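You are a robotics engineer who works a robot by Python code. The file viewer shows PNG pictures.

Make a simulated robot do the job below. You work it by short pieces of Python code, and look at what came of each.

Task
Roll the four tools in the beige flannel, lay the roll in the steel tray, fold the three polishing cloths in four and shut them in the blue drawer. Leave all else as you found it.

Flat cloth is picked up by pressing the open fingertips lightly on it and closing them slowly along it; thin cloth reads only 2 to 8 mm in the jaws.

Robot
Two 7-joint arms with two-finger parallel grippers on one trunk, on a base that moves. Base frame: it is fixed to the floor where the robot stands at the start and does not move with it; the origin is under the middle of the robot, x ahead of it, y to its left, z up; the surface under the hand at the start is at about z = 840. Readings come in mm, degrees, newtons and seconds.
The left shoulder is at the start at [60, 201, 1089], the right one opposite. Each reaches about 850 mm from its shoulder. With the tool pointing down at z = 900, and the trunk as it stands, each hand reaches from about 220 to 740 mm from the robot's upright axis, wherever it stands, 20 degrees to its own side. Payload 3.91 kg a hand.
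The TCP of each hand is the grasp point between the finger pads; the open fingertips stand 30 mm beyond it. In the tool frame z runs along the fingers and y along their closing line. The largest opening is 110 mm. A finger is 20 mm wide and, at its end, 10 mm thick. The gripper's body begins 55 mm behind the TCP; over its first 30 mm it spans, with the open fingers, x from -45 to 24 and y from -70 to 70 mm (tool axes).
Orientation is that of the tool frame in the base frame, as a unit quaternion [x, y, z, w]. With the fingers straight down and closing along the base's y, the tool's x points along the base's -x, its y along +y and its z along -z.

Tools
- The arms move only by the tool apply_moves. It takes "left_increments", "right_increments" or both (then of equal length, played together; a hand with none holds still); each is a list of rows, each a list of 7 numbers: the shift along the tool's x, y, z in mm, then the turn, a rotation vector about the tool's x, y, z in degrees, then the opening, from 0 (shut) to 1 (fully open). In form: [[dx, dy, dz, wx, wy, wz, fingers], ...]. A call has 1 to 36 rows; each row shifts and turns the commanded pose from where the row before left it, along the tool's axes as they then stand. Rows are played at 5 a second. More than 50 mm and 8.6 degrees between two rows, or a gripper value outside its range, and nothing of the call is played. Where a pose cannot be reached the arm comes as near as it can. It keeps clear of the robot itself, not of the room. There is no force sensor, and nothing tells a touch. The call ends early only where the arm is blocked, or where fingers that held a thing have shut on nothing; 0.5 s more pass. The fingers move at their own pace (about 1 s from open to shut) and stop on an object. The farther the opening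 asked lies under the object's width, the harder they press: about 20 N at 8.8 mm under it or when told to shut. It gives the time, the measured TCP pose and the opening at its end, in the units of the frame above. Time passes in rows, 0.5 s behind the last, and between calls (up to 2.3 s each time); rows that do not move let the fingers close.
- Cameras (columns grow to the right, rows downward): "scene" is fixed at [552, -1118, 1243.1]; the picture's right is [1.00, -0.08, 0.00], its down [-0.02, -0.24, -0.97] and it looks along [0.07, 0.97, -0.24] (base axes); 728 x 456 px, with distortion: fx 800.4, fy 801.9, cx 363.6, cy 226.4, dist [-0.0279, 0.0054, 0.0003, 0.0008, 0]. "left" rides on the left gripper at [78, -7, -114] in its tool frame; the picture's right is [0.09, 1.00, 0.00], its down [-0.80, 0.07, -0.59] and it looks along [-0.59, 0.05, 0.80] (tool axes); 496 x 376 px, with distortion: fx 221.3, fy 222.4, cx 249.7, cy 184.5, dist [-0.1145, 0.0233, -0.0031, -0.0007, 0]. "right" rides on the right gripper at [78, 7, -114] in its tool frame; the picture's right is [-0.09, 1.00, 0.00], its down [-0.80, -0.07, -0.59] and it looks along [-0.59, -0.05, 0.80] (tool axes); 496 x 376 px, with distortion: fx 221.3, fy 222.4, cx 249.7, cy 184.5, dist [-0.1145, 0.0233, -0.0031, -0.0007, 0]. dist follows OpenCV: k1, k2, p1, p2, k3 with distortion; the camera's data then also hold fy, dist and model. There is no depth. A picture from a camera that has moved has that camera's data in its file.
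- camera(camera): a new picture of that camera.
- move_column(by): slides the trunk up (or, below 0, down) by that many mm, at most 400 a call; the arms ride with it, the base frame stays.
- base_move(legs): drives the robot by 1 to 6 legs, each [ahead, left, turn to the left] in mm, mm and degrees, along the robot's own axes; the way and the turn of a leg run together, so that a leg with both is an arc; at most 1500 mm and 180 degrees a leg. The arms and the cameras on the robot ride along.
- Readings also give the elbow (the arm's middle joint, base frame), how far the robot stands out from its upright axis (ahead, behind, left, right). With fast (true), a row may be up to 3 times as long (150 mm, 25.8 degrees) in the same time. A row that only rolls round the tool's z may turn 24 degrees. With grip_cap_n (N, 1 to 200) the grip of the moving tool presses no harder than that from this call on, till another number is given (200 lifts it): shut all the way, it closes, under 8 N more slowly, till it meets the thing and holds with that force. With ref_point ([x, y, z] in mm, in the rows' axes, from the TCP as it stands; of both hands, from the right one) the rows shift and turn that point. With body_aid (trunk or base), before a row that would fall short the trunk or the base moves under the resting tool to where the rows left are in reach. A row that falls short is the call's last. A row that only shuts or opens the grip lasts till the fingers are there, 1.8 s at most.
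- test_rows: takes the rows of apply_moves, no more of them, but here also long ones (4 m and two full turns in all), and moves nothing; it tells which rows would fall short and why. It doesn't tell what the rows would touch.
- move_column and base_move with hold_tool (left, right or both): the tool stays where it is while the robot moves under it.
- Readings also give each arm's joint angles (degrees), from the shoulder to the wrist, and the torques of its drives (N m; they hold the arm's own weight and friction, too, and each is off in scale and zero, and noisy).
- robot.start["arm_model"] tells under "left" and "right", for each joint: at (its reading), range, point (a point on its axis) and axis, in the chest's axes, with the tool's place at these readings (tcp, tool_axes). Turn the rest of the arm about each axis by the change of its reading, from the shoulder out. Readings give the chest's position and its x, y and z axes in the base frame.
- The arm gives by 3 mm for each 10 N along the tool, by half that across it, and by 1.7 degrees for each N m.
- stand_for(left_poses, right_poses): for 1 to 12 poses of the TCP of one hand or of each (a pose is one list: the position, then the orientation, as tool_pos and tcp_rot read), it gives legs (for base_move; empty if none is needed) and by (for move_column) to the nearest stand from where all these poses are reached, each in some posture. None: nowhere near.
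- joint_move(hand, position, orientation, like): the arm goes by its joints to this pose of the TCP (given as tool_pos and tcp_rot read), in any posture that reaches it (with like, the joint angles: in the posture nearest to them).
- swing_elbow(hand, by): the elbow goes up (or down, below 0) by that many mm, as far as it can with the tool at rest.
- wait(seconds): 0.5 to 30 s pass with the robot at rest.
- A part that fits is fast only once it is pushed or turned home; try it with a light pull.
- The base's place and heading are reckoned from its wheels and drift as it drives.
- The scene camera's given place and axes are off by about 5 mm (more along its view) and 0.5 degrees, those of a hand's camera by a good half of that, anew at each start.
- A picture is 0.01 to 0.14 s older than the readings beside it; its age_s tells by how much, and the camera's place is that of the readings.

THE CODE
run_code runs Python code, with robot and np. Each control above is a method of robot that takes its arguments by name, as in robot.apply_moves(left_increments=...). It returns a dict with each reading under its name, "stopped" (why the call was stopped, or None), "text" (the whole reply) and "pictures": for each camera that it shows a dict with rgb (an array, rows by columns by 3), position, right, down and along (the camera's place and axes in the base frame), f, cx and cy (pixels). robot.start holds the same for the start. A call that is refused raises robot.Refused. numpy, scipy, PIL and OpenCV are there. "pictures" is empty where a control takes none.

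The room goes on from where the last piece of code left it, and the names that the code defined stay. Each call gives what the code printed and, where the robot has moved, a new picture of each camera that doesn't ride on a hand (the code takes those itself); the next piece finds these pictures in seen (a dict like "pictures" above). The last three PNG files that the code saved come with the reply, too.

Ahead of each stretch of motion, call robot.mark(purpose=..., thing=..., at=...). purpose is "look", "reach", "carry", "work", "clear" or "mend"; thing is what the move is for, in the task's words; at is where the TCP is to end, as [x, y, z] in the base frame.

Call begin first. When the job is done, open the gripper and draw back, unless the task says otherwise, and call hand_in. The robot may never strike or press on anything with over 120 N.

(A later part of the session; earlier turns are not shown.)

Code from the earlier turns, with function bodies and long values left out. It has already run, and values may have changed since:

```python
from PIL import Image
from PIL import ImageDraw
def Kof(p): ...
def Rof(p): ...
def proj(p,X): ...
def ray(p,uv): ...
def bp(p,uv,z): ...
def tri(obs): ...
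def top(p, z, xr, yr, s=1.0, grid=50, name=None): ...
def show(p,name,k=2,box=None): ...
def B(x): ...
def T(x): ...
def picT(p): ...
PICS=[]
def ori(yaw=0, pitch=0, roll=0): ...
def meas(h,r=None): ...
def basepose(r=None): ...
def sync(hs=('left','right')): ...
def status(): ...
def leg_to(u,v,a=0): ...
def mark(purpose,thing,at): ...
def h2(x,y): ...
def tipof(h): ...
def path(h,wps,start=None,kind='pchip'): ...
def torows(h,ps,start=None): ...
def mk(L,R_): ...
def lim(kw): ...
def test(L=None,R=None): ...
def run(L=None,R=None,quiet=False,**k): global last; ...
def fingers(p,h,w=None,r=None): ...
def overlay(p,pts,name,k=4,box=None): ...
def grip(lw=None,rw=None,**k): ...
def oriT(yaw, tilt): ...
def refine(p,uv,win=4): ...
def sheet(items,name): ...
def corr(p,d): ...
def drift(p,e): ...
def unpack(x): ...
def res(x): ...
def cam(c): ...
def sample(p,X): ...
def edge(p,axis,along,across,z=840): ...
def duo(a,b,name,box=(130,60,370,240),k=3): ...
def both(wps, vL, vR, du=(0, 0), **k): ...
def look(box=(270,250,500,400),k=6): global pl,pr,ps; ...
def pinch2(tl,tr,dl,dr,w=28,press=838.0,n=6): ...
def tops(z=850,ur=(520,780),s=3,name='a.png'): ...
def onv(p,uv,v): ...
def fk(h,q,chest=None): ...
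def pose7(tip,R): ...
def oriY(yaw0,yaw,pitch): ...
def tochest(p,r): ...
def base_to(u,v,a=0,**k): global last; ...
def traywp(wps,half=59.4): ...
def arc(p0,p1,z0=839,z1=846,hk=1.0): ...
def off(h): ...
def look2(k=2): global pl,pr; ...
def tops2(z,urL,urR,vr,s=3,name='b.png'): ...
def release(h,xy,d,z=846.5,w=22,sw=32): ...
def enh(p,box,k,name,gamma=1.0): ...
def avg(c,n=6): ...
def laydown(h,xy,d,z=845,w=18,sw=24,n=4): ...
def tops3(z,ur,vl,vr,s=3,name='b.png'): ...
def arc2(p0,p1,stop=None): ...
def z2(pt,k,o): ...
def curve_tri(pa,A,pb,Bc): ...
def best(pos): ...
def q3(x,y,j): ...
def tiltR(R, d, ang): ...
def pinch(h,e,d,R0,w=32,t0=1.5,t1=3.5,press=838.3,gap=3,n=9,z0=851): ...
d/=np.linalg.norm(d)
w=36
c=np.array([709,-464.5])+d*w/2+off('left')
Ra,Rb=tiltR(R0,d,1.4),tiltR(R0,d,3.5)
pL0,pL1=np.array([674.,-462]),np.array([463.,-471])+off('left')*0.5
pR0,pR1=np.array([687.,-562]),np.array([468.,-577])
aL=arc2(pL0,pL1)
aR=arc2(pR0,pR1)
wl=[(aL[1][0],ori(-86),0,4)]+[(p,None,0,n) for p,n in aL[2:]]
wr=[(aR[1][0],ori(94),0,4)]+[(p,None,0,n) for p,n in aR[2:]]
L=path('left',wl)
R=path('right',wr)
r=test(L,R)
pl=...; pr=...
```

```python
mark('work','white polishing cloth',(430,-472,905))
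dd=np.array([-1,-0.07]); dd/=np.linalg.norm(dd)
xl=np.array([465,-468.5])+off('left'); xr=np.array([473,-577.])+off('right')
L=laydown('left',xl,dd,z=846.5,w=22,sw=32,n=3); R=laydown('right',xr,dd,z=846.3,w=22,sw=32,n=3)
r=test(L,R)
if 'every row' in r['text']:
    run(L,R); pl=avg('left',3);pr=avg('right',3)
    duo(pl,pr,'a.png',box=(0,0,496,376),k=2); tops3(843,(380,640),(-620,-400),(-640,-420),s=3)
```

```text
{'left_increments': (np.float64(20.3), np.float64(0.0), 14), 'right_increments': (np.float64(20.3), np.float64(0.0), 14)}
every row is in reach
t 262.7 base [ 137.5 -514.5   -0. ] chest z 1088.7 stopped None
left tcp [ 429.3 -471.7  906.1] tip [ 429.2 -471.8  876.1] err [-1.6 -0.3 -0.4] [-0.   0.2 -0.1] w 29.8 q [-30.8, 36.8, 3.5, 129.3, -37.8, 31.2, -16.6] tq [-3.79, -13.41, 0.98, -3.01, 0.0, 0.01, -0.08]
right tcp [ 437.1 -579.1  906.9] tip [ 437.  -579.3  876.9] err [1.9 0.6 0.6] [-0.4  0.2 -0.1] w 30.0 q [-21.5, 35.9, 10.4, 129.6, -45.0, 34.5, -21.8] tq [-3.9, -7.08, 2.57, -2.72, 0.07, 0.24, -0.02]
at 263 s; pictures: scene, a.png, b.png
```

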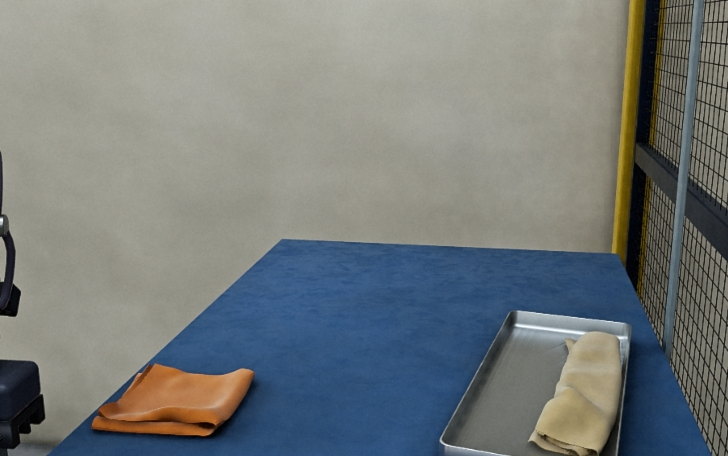

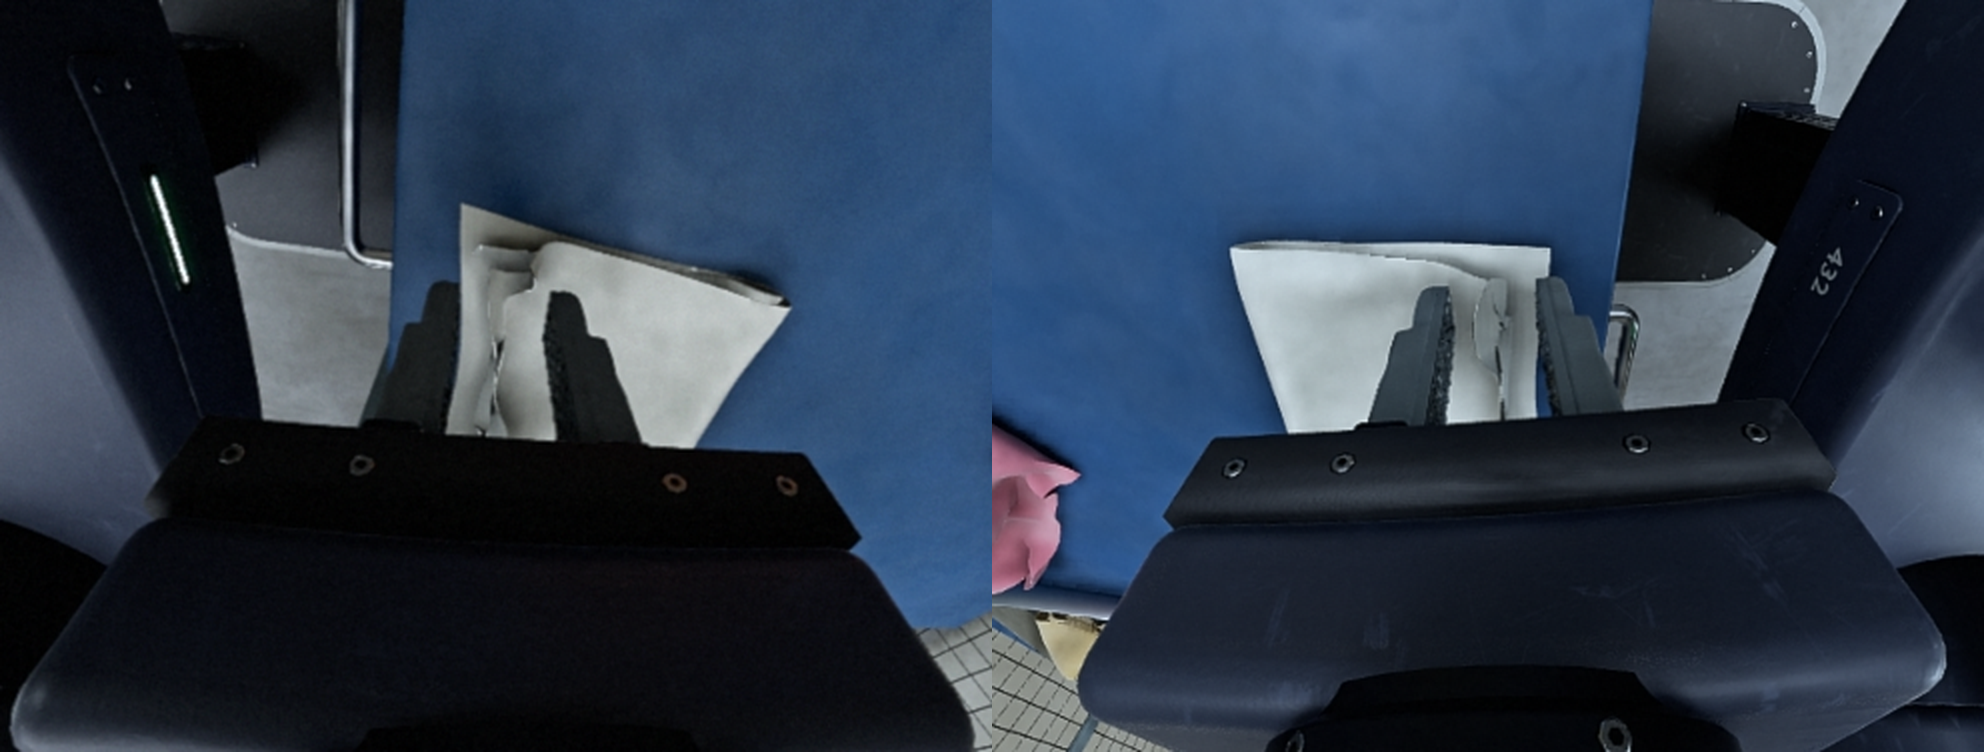

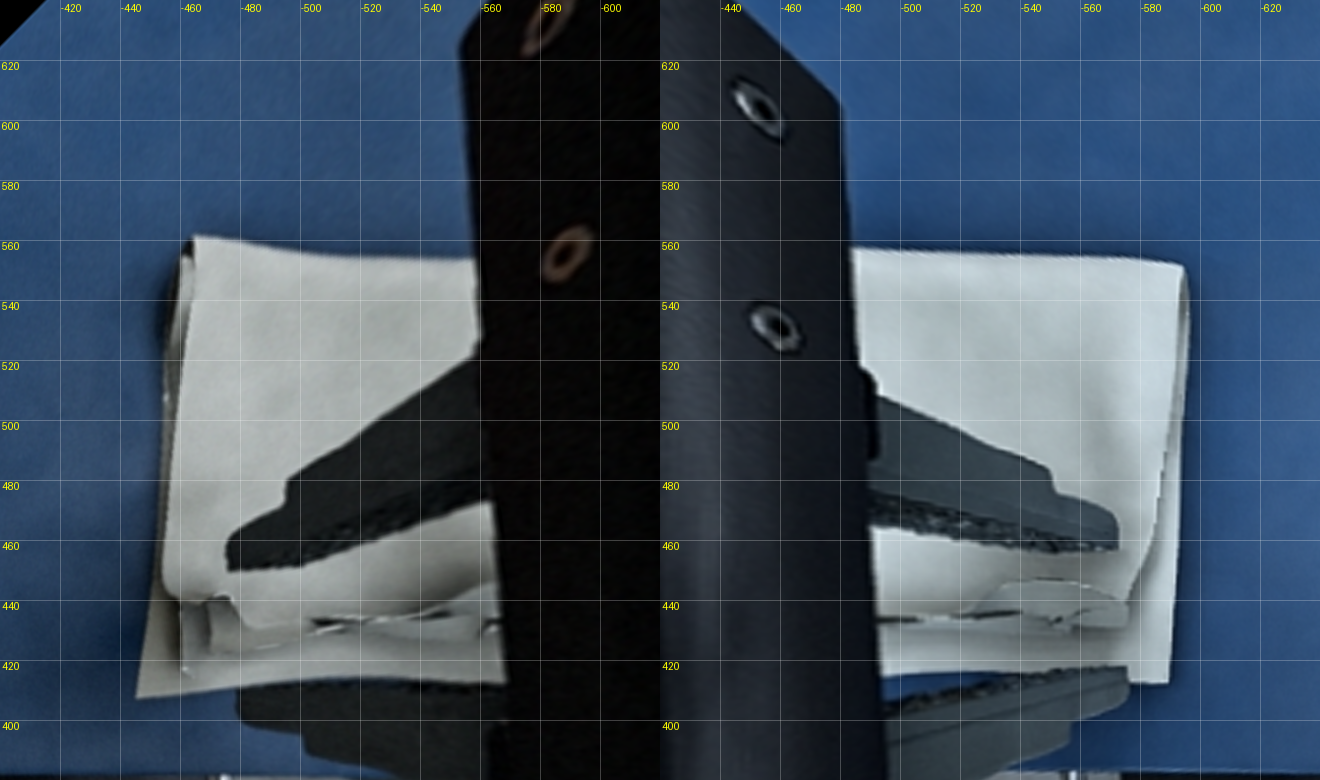

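```python
pl=avg('left',6);pr=avg('right',6)
enh(pl,(200,85,340,225),8,'a.png',1.6)
enh(pr,(170,95,310,225),8,'b.png',2.0)
```

```text
at 263 s; pictures: a.png, b.png
```

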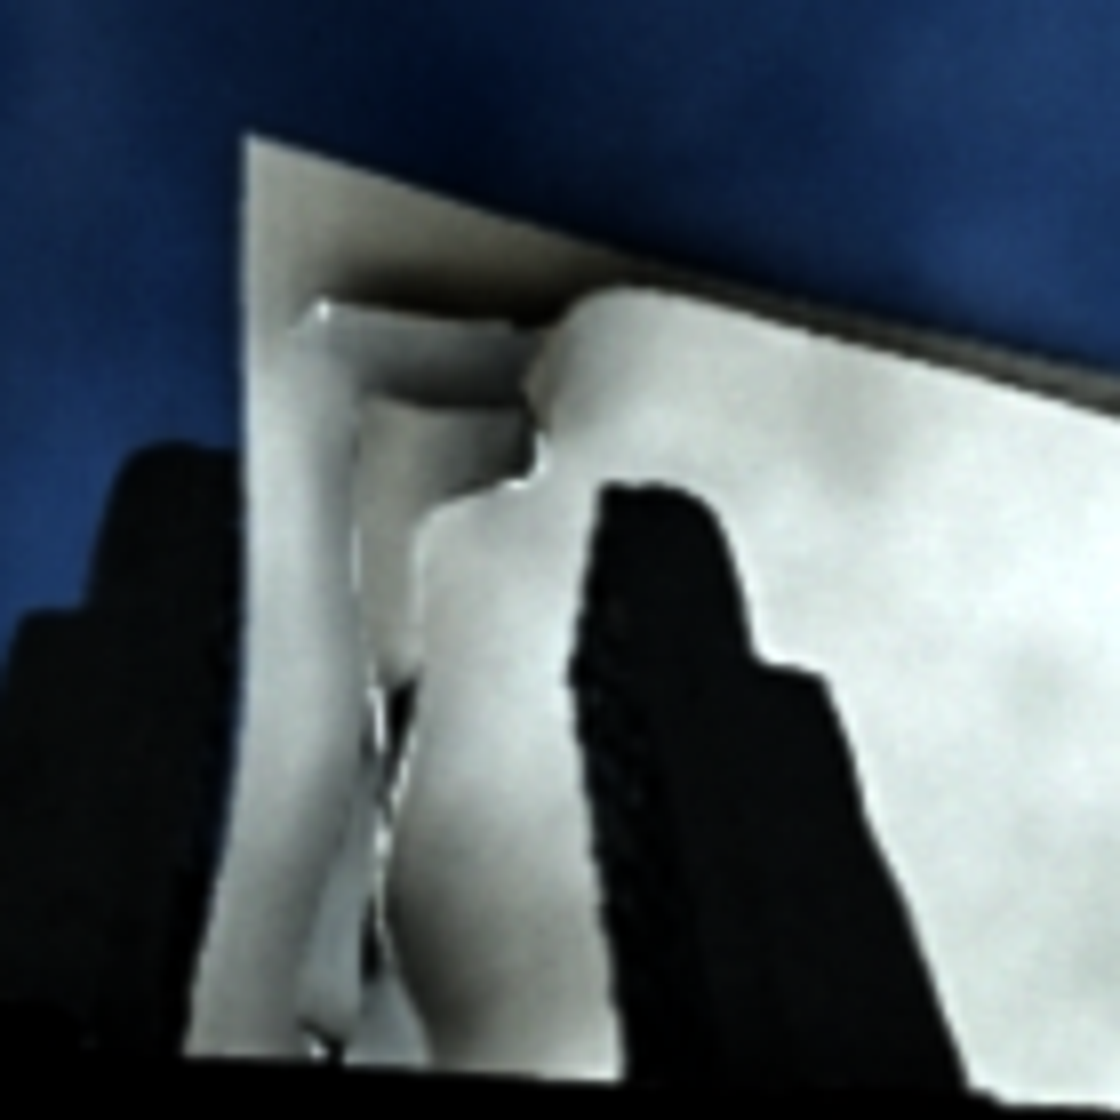

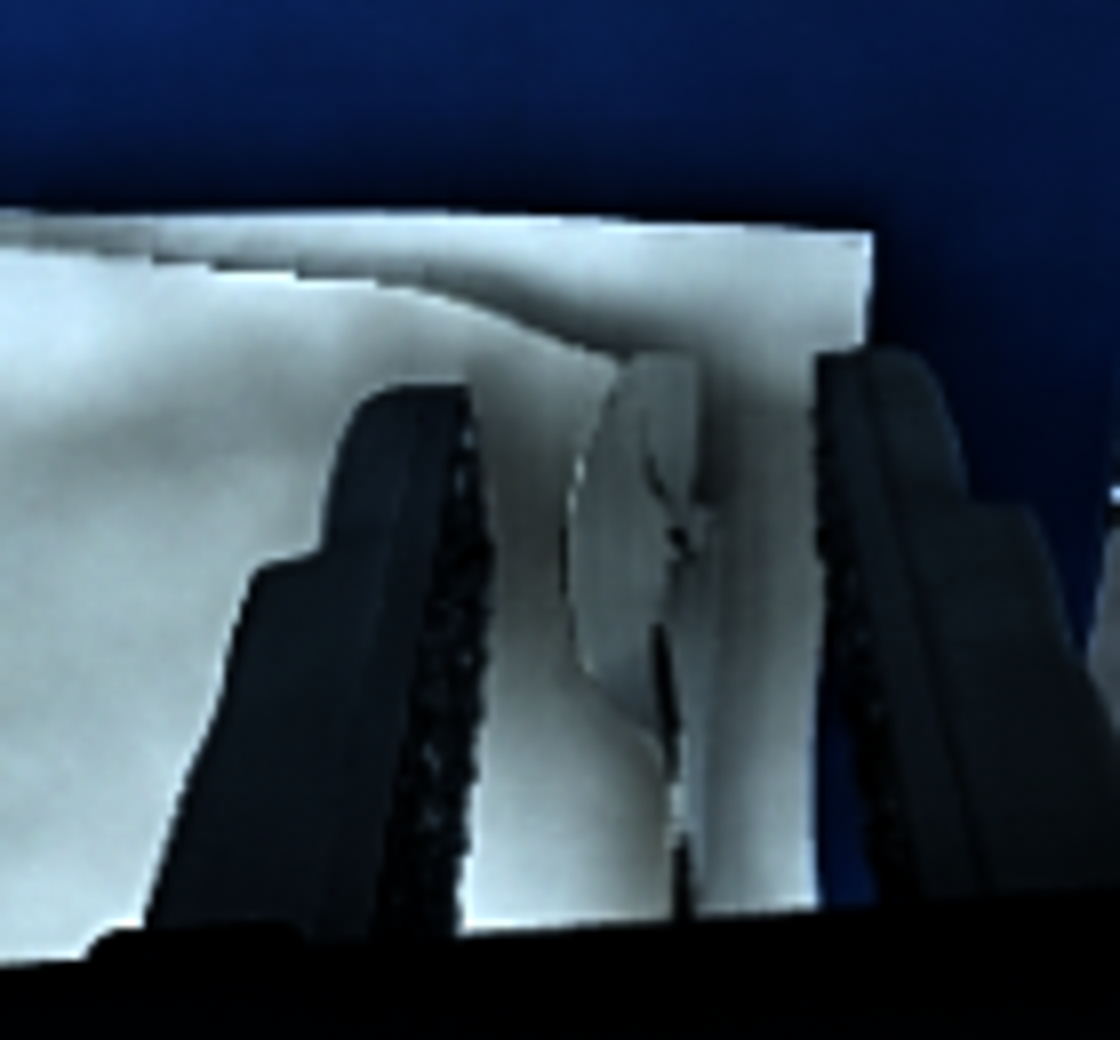

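```python
mark('work','white polishing cloth',(443,-464,872))
d=np.array([-1.,0.03]); d/=np.linalg.norm(d)
def iron(h,c,R0,d,w1=62,t=2.0,z=841.0,n=7):
    c=np.array(c,float)+off(h); Ra=tiltR(R0,d,t)
    W=path(h,[((*(c+d*8),872),Ra,8,3),((*c,856),Ra,3,2),((*c,z),Ra,3,2),(None,None,None,1)])
    e=c+d*(w1-3)/2; ze=z+(w1-3)/2*np.sin(np.radians(t))
    W+=path(h,[((*e,ze),Ra,w1,n),(None,None,None,1)],start=W[-1],kind='lin')
    return W,e
L,el=iron('left',(470,-463),ori(-92),d); R,er=iron('right',(472,-572),ori(88),d)
L+=path('left',[((*el,862),None,None,2),((el[0]+25,el[1]+5,935),ori(-90),45,3)],start=L[-1])
R+=path('right',[((*er,862),None,None,2),((er[0]+25,er[1]-5,935),ori(90),45,3)],start=R[-1])
r=test(L,R)
if 'every row' in r['text']:
    run(L,R); pl=avg('left',3);pr=avg('right',3)
    duo(pl,pr,'a.png',box=(100,50,400,250),k=3); tops3(843,(380,640),(-620,-400),(-640,-420),s=3)
```

```text
{'left_increments': (np.float64(32.9), np.float64(2.1), 21), 'right_increments': (np.float64(32.9), np.float64(2.1), 21)}
every row is in reach
t 267.7 base [ 137.5 -514.5   -0. ] chest z 1088.7 stopped None
left tcp [ 466.  -456.7  964.7] tip [ 465.8 -456.7  934.7] err [-1.1  0.1 -0.3] [-0.   0.3 -0.1] w 44.5 q [-22.6, 28.1, 10.0, 122.6, -31.0, 45.4, -33.0] tq [-4.21, -12.78, 1.26, -4.09, -0.06, -0.06, -0.04]
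right tcp [ 467.2 -576.1  965.6] tip [ 467.1 -576.3  935.6] err [1.5 0.6 0.6] [-0.3  0.1 -0.5] w 45.2 q [-18.1, 28.7, 15.6, 122.3, -34.4, 47.1, -29.5] tq [-3.76, -6.38, 2.5, -3.69, -0.07, 0.02, 0.01]
at 268 s; pictures: scene, a.png, b.png
```

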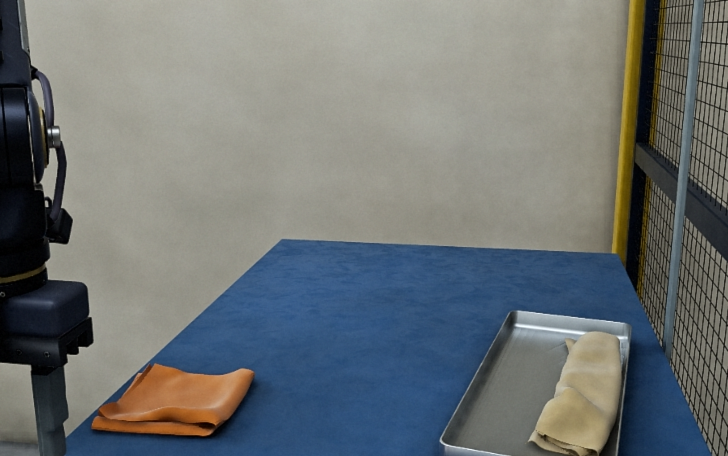

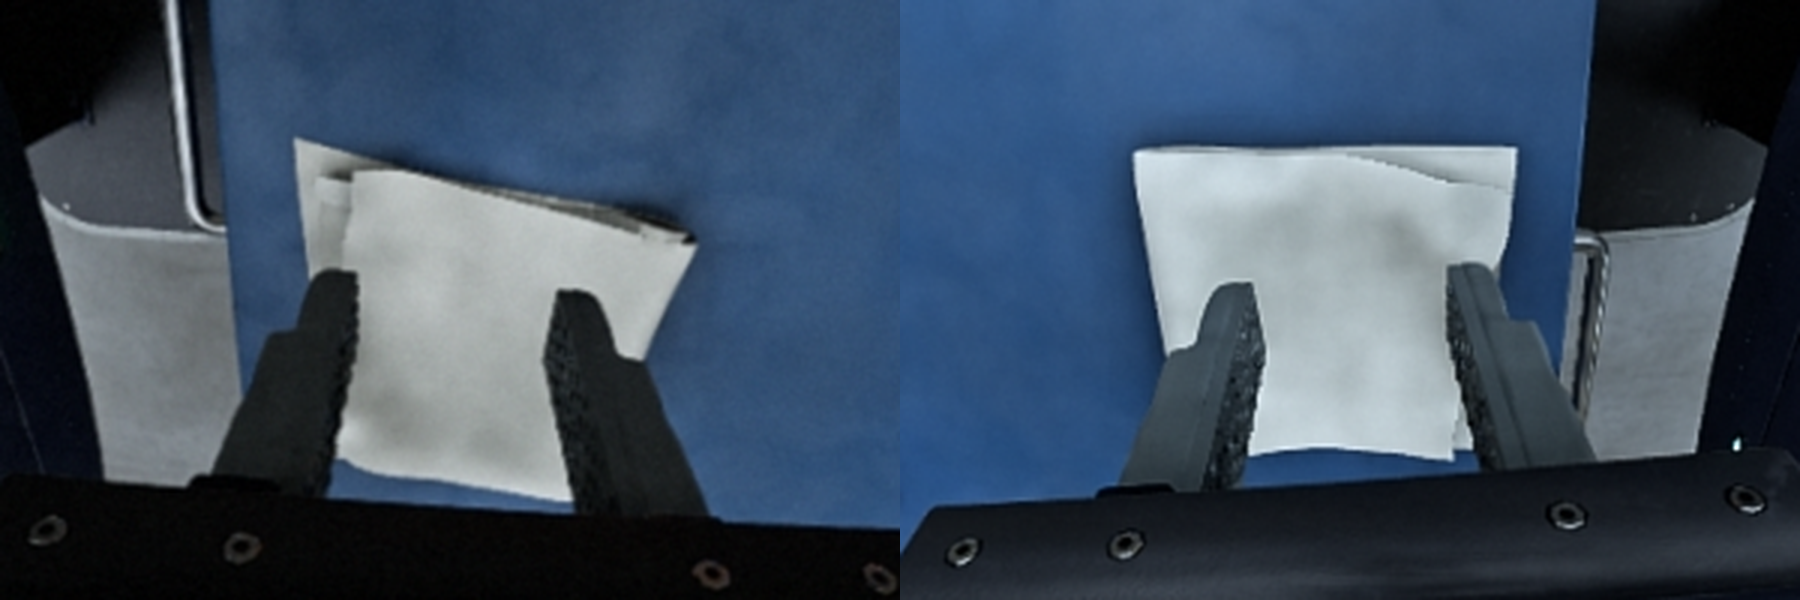

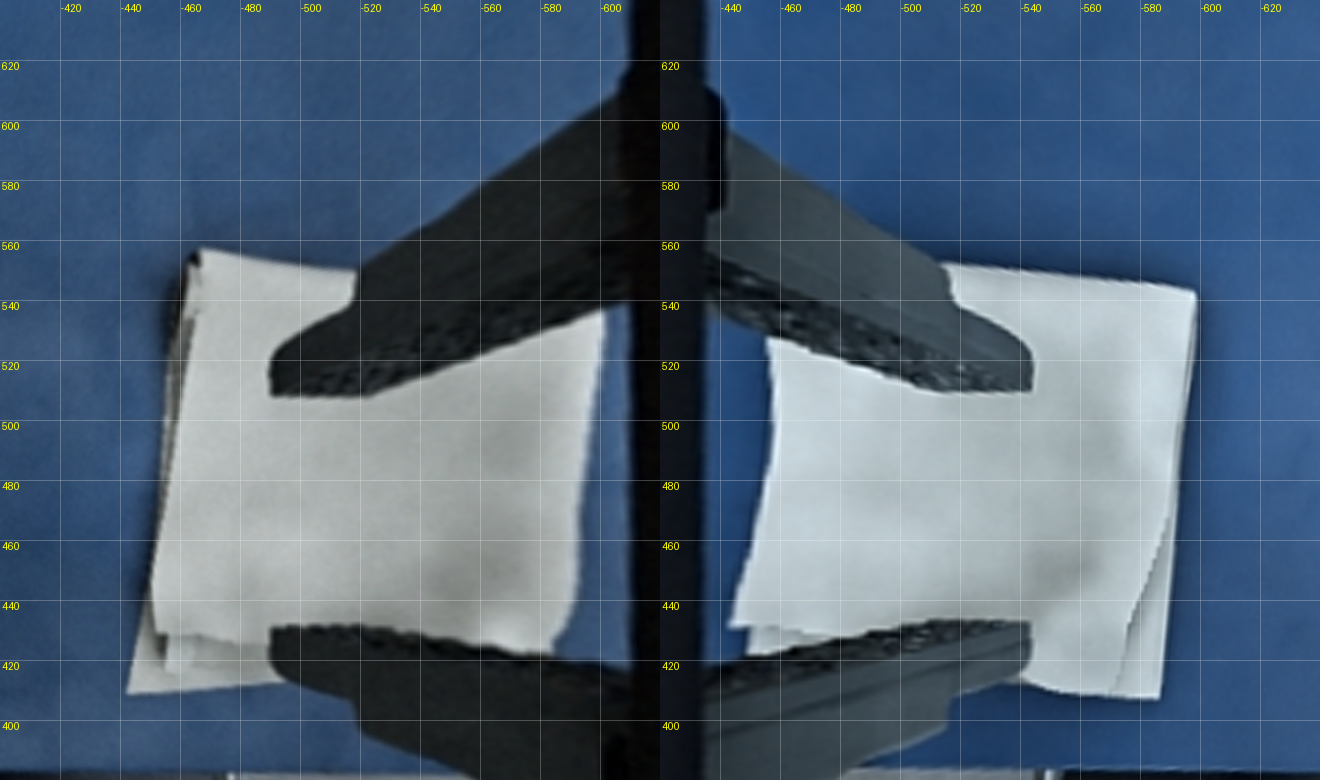

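```python
c=np.array([810,-425,850.])
sc=[]
for i,p in enumerate(PICS):
    if p['name']=='scene': continue
    pts=np.array([[715,-440,842],[905,-440,842],[862,-303,842],[760,-550,842],[810,-425,850],[850,-540,842]])
    dv=pts-p['position']
    if (dv@p['along']<50).any(): continue
    uv=proj(p,pts); 
    ok=(uv[:,0]>0)&(uv[:,0]<496)&(uv[:,1]>0)&(uv[:,1]<376)
    im=p['rgb'].astype(int); m=(im[...,0]>im[...,1]*1.35)&(im[...,0]>70)&(im[...,2]>im[...,1])
    sc.append((m.sum(),i,ok.sum(),np.round(p['position']),p['name']))
sc.sort(key=lambda x:-x[0])
for s_ in sc[:25]: print(s_)
```

```text
(np.int64(23869), 112, np.int64(5), array([ 670., -383., 1018.]), 'left')
(np.int64(18497), 114, np.int64(4), array([ 664., -385.,  981.]), 'left')
(np.int64(18188), 116, np.int64(4), array([ 664., -385.,  981.]), 'left')
(np.int64(8223), 113, np.int64(6), array([ 702., -641., 1026.]), 'right')
(np.int64(8216), 117, np.int64(6), array([ 696., -641.,  987.]), 'right')
(np.int64(8203), 115, np.int64(6), array([ 696., -641.,  987.]), 'right')
(np.int64(5063), 56, np.int64(1), array([ 666., -330., 1078.]), 'right')
(np.int64(4913), 82, np.int64(5), array([ 596., -203., 1029.]), 'left')
(np.int64(4525), 104, np.int64(4), array([ 589., -743., 1024.]), 'left')
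(np.int64(3880), 106, np.int64(4), array([ 590., -737.,  980.]), 'left')
(np.int64(3508), 85, np.int64(3), array([ 596., -142., 1014.]), 'left')
(np.int64(3230), 76, np.int64(3), array([ 589., -131., 1014.]), 'left')
(np.int64(2832), 74, np.int64(3), array([ 588., -156.,  988.]), 'left')
(np.int64(2678), 79, np.int64(2), array([ 578., -142.,  981.]), 'left')
(np.int64(2549), 70, np.int64(6), array([ 602., -355., 1033.]), 'left')
(np.int64(2529), 108, np.int64(6), array([ 600., -546., 1027.]), 'left')
(np.int64(1914), 64, np.int64(6), array([ 624., -258., 1056.]), 'left')
(np.int64(1578), 110, np.int64(6), array([ 605., -461., 1014.]), 'left')
(np.int64(1514), 66, np.int64(6), array([ 598., -404., 1029.]), 'left')
(np.int64(1142), 99, np.int64(5), array([ 404.,  -52., 1015.]), 'left')
(np.int64(725), 96, np.int64(6), array([ 478.,  -57., 1027.]), 'left')
(np.int64(370), 8, np.int64(0), array([ 657.,  404., 1031.]), 'left')
(np.int64(346), 68, np.int64(6), array([ 603., -400.,  981.]), 'left')
(np.int64(306), 6, np.int64(0), array([ 722.,  224., 1014.]), 'left')
(np.int64(274), 1, np.int64(6), array([ 456., -109., 1179.]), 'right')
at 268 s; pictures: none, as the robot has not moved
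```

```python
def gtop(p,z,ur,vr,s,grid=20):
    q=dict(p); im=p['rgb'].astype(float); g=min(2.0,max(1,220/np.percentile(im,99))); q['rgb']=np.clip(im*g,0,255).astype(np.uint8)
    return top(q,z,ur,vr,s,grid=grid)
def sheet(ims,nx,name):
    w,h=ims[0].size; ny=(len(ims)+nx-1)//nx
    I=Image.new('RGB',(w*nx,h*ny))
    for j,a in enumerate(ims): I.paste(a,((j%nx)*w,(j//nx)*h))
    I.save(name)
sheet([gtop(PICS[i],848,(690,950),(-590,-270),2.6,50) for i in (112,113,56,82)],2,'a.png')
sheet([Image.fromarray(PICS[i]['rgb']).resize((992,752),Image.LANCZOS) for i in (112,113,82,104)],2,'b.png')
```

```text
at 268 s; pictures: a.png, b.png
```

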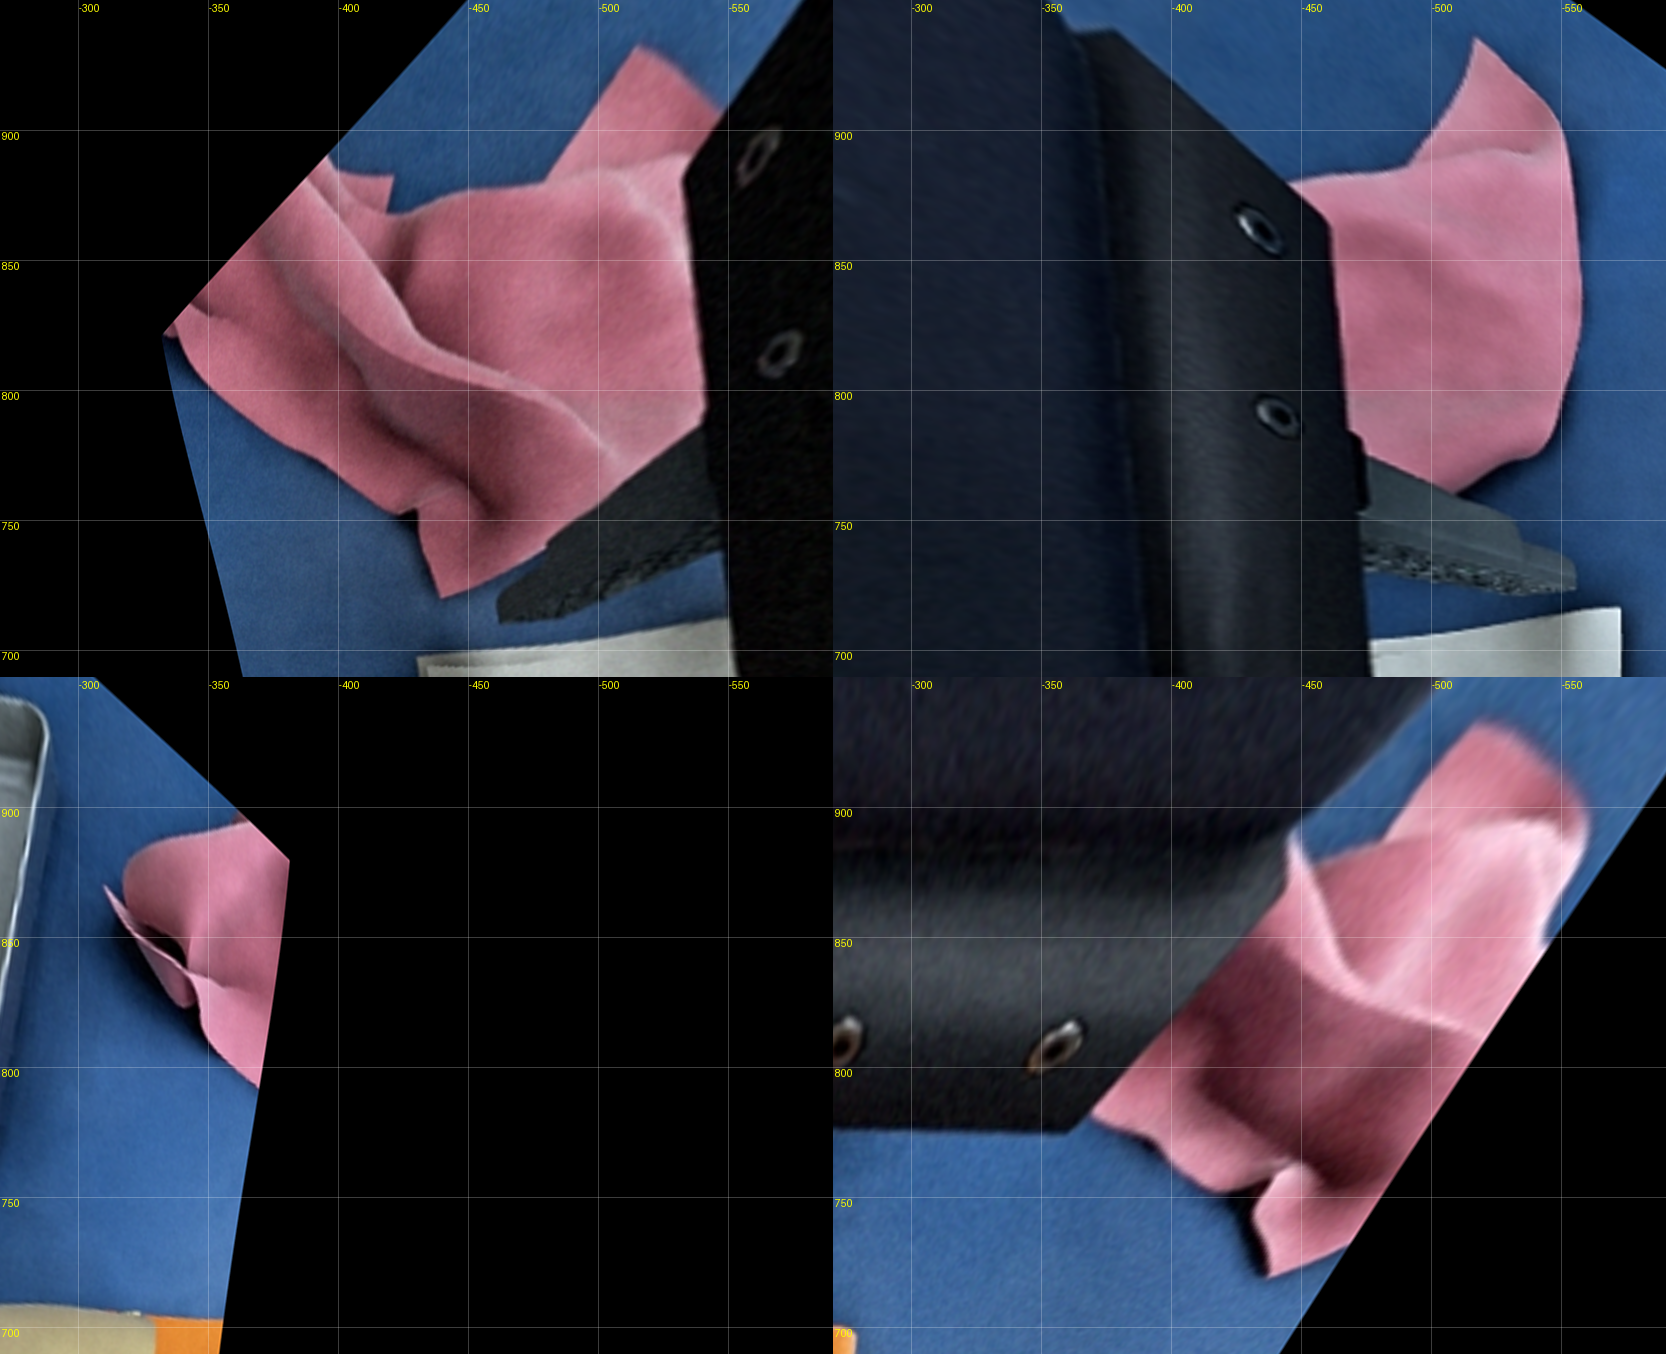

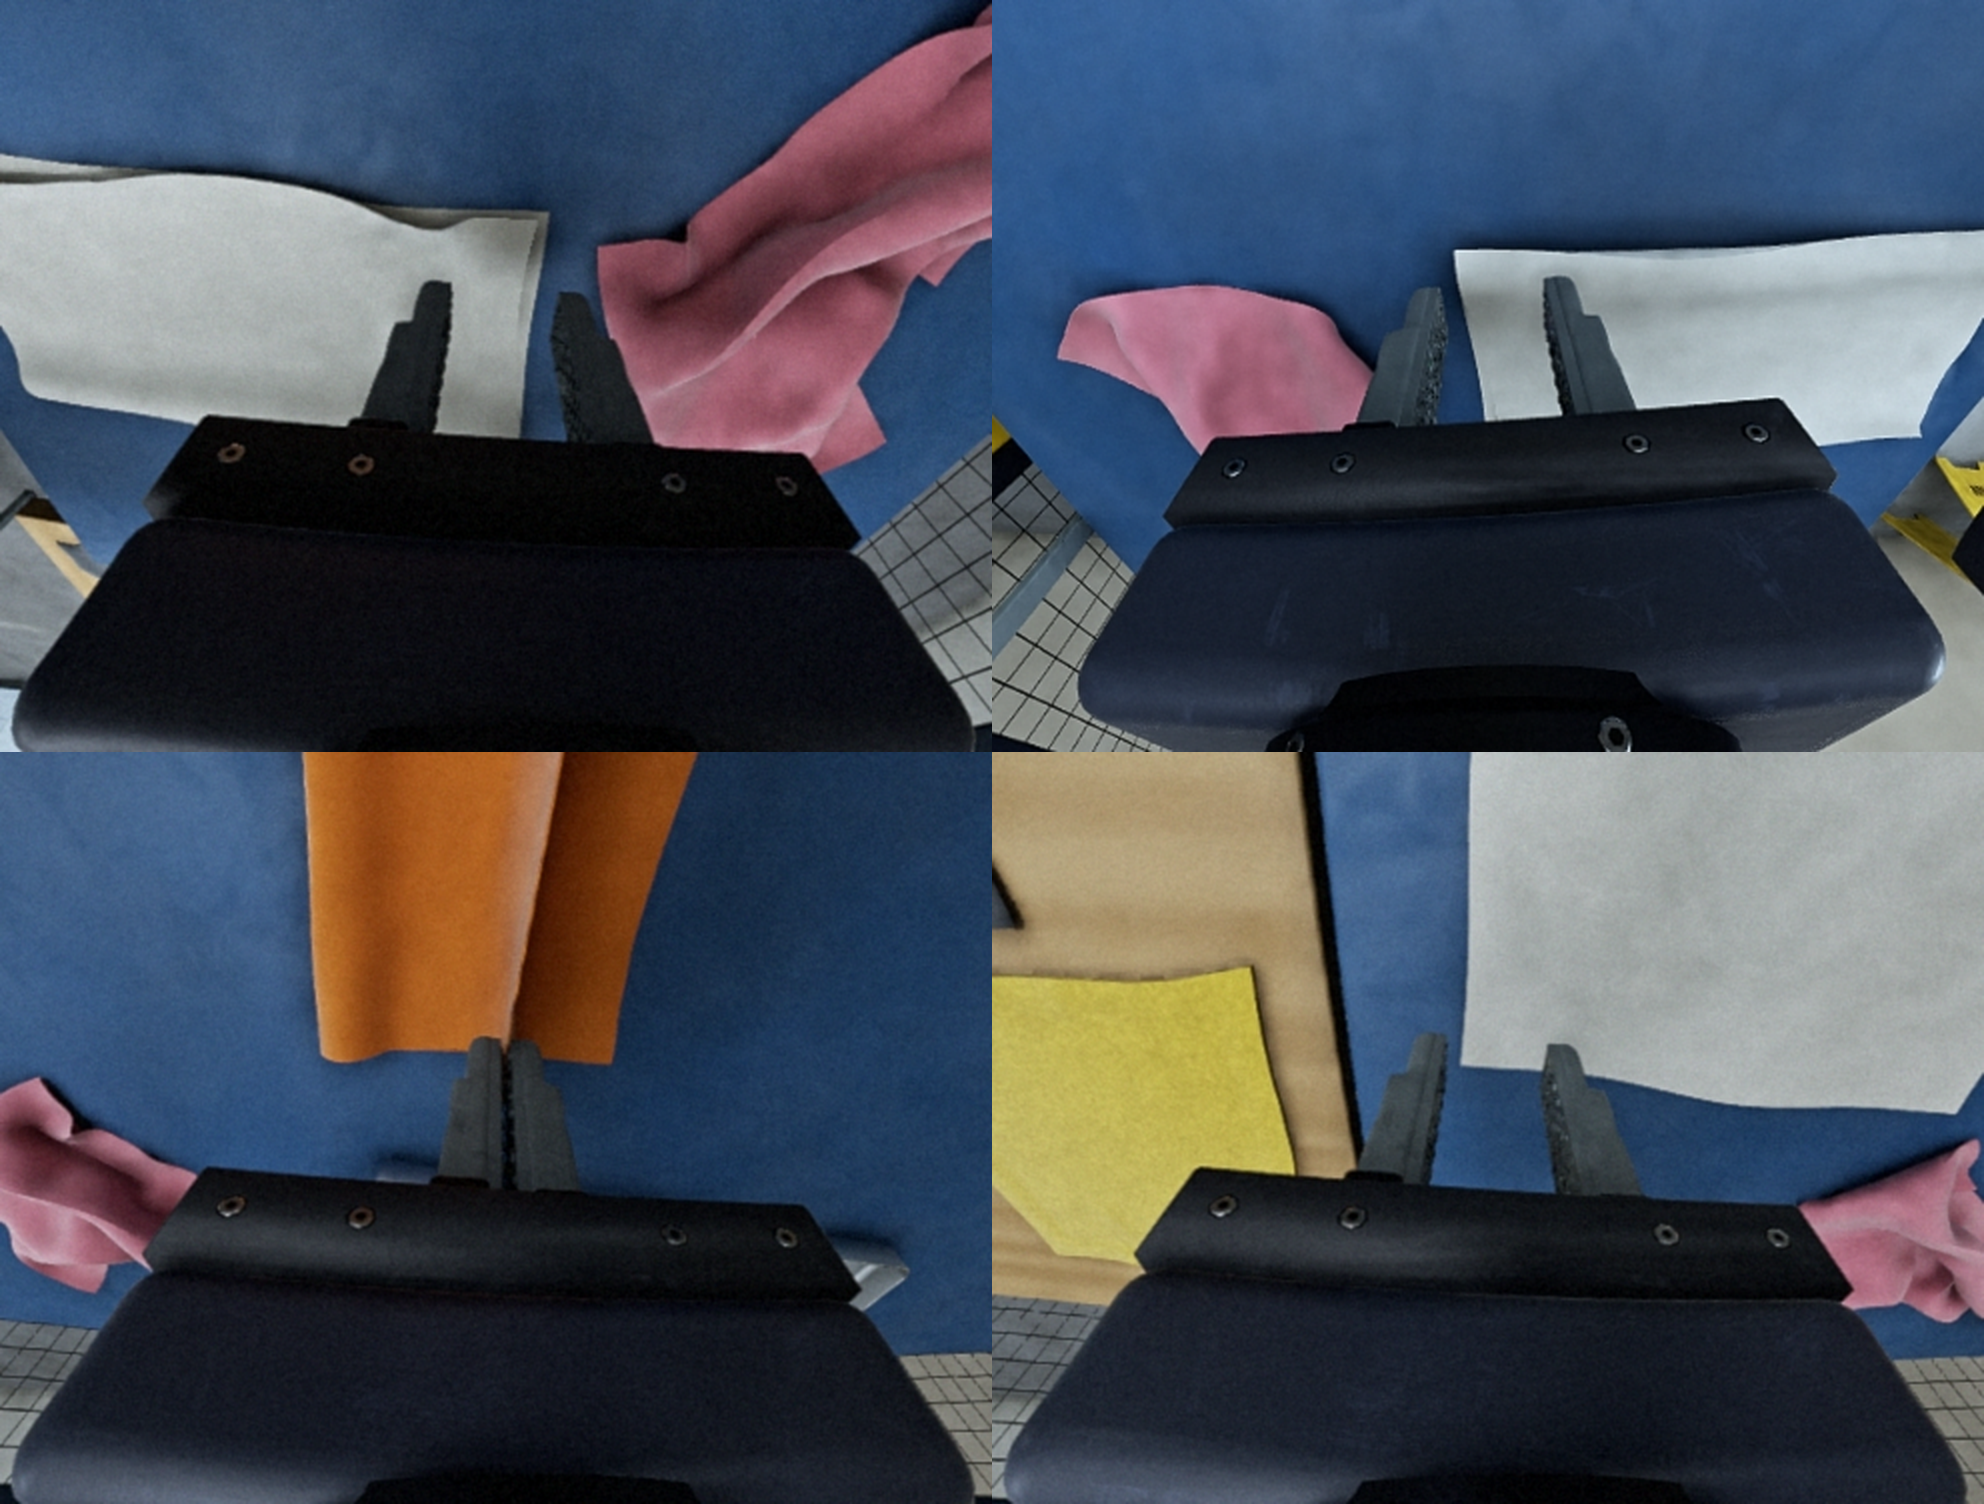

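```python
Bc=np.array([850,-325,858.])
cand=[]
for i,p in enumerate(PICS):
    dv=Bc-p['position']
    if dv@p['along']<50: continue
    uv=proj(p,Bc[None])[0]; H,W=p['rgb'].shape[:2]
    if not(5<uv[0]<W-5 and 5<uv[1]<H-5): continue
    x,y=int(uv[0]),int(uv[1]); im=p['rgb'][max(0,y-6):y+6,max(0,x-6):x+6].astype(int)
    m=((im[...,0]>im[...,1]*1.2)&(im[...,0]>60)&(im[...,2]>im[...,1]*.95)).mean()
    if m>0.15: cand.append((np.linalg.norm(dv),i,uv))
cand.sort(key=lambda x:x[0])
print([(int(a),i,PICS[i]['name'],np.round(PICS[i]['position'])) for a,i,uv in cand])
def crop(p,P,half=40,k=6,label=''):
    uv=proj(p,np.array(P,float)[None])[0]; x,y=int(uv[0]),int(uv[1])
    I=Image.fromarray(p['rgb']).crop((x-half,y-half,x+half,y+half)).resize((2*half*k,2*half*k),Image.BICUBIC)
    ImageDraw.Draw(I).text((4,4),f'{label} o=({x-half},{y-half}) k={k}',fill=(255,255,0)); return I
sheet([crop(PICS[i],Bc,label=str(i)) for a,i,uv in cand[:12]],4,'a.png')
```

```text
[(243, 89, 'right', array([ 675., -350., 1026.])), (286, 56, 'right', array([ 666., -330., 1078.])), (308, 64, 'left', array([ 624., -258., 1056.])), (488, 96, 'left', array([ 478.,  -57., 1027.])), (632, 107, 'right', array([ 359., -702.,  987.])), (646, 105, 'right', array([ 360., -709., 1031.]))]
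at 268 s; pictures: a.png
```

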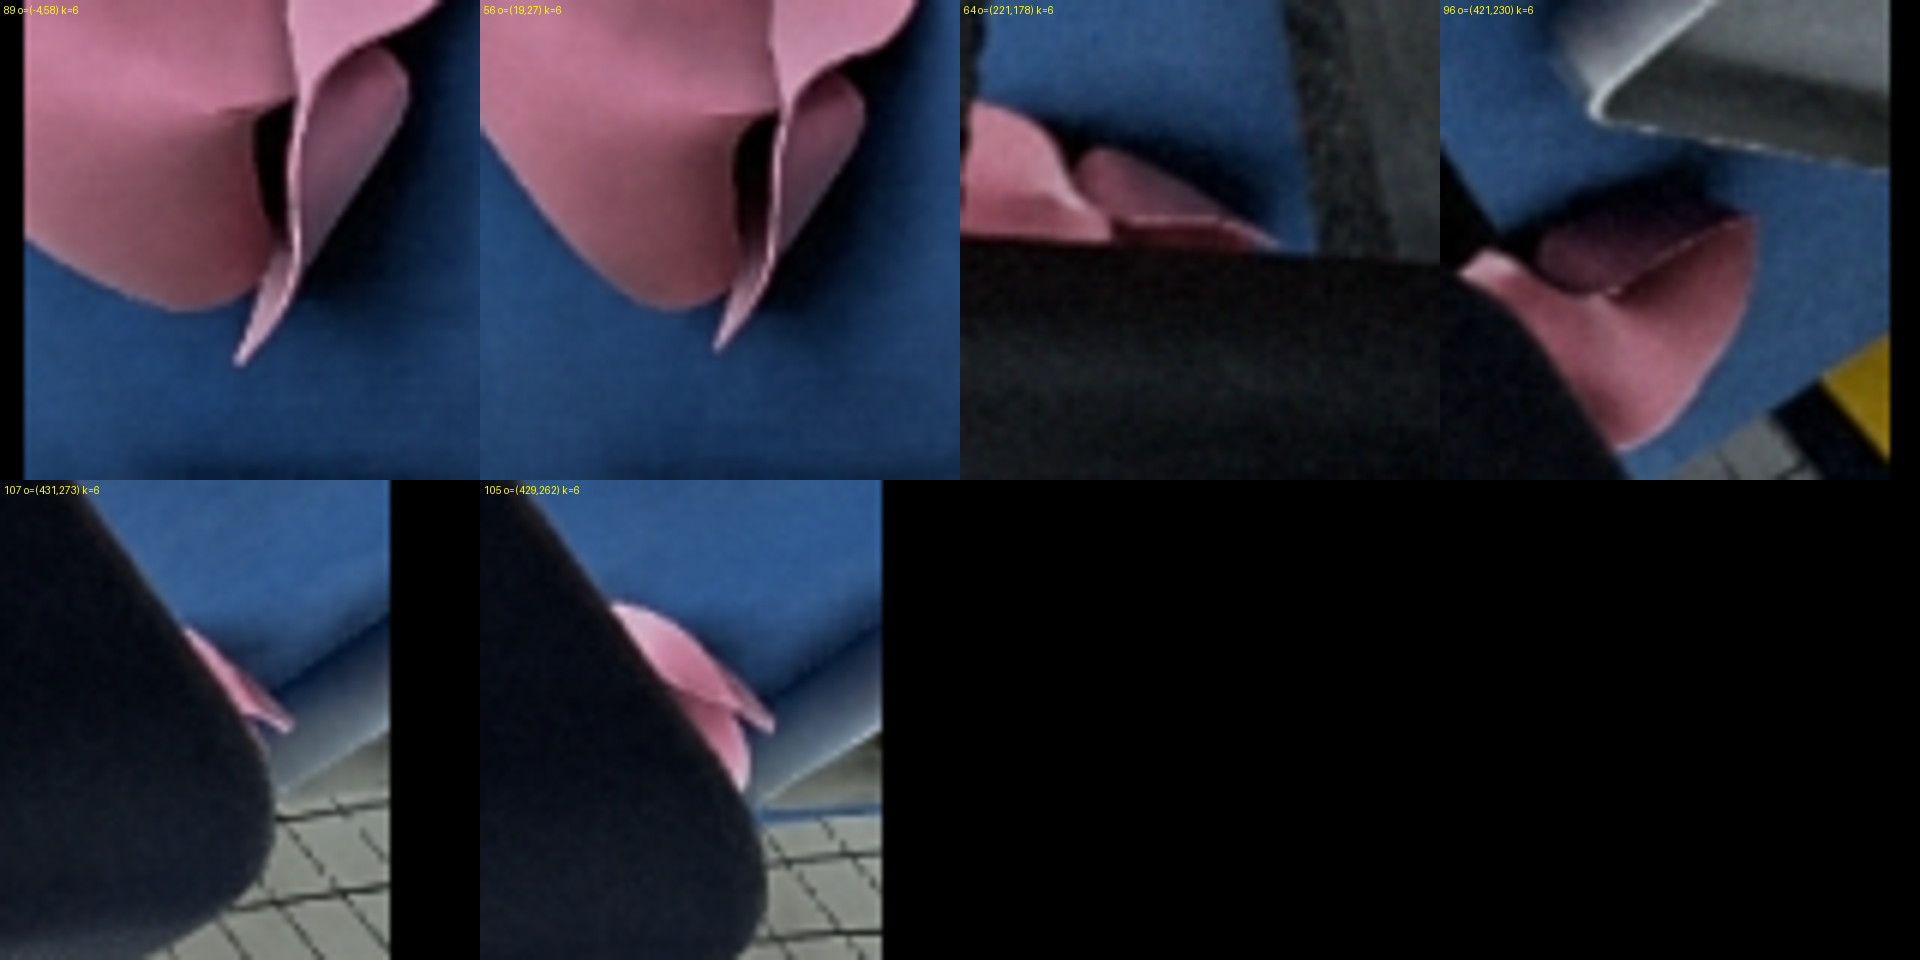

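```python
obs=[(PICS[89],(36,118.5)),(PICS[56],(58.5,85.3)),(PICS[96],(473,265.8)),(PICS[107],(479.8,314.3)),(PICS[105],(477.8,303.7))]
print(tri(obs)); print(tri(obs[:3]))
for j in robot.start['arm_model']['left']['joints'] if 'joints' in robot.start['arm_model']['left'] else [robot.start['arm_model']['left']]: print(j)
```

```text
(array([ 856. , -308.5,  860.9]), [array([3.2, 1.7]), array([2.6, 1.7]), array([-0.6,  0.5]), array([-1.1,  0.9]), array([-0.5,  0.6])])
(array([ 859.9, -310. ,  859. ]), [array([ 0.1, -0.2]), array([-0.1,  0.4]), array([-0.1,  0. ])])
{'at': [-4.61, 32.69, -1.72, 90.22, -22.13, 60.06, 14.82], 'range': [[-129.0, 129.0], [-84.0, 118.0], [-147.0, 147.0], [2.0, 152.0], [-164.0, 164.0], [-115.0, 115.0], [-172.0, 172.0]], 'point': [[58.2, 146.2, -150.8], [57.9, 201.4, 0.3], [112.4, 226.5, 82.1], [239.4, 285.1, 272.9], [323.2, 263.0, 223.4], [501.4, 216.0, 118.3], [501.7, 216.0, 48.3]], 'axis': [[-0.0018, 0.3429, 0.9394], [0.081, 0.9363, -0.3416], [-0.5368, -0.2478, -0.8065], [0.0558, 0.9434, -0.327], [-0.8398, 0.2215, 0.4958], [0.2552, 0.9669, 0.0002], [-0.0038, 0.0008, 1.0]], 'slides': [False, False, False, False, False, False, False], 'tcp': [502.2, 215.8, -86.7], 'tool_axes': [[-1.0, -0.0007, -0.0038], [-0.0007, 1.0, -0.0008], [0.0038, -0.0008, -1.0]]}
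at 268 s; pictures: none, as the robot has not moved
```

```python
mark('reach','pink polishing cloth',(741,-448,915))
eA=np.array([737,-436.]); dA=np.array([0.3,-0.95]); dA/=np.linalg.norm(dA)
cA=eA+dA*14
L=path('left',[((600,-350,945),ori(-45,3),36,6),((812,-272,925),ori(15,12),26,8)])
R=path('right',[((570,-545,935),ori(60),36,6),((cA[0],cA[1],885),ori(17.5),32,8)])
r=test(L,R)
if 'every row' in r['text']:
    run(L,R); pl=avg('left',3);pr=avg('right',3)
    duo(pl,pr,'a.png',box=(0,0,496,376),k=2); tops3(848,(690,950),(-590,-270),(-590,-270),s=2.8)
```

```text
{'left_increments': (np.float64(29.4), np.float64(7.6), 14), 'right_increments': (np.float64(29.6), np.float64(5.3), 14)}
every row is in reach
t 271.6 base [ 137.5 -514.5   -0. ] chest z 1088.7 stopped None
left tcp [ 804.4 -271.2  952.7] tip [ 810.5 -271.2  923.3] err [-1.4  0.8 -1.6] [-0.   0.4  0.1] w 26.0 q [-4.6, 54.7, -13.7, 58.6, -9.9, 54.8, 15.9] tq [-7.65, -25.62, 0.42, -6.92, -0.02, -0.16, -0.03]
right tcp [ 744.3 -450.2  914.5] tip [ 744.4 -450.4  884.5] err [ 3.1 -0.9 -0.5] [-0.3 -0.2 -0.3] w 33.2 q [-25.9, 75.5, 0.0, 42.4, -19.3, 71.9, 16.1] tq [-6.94, -14.51, 1.88, -6.63, 0.0, 0.18, -0.05]
at 272 s; pictures: scene, a.png, b.png
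```

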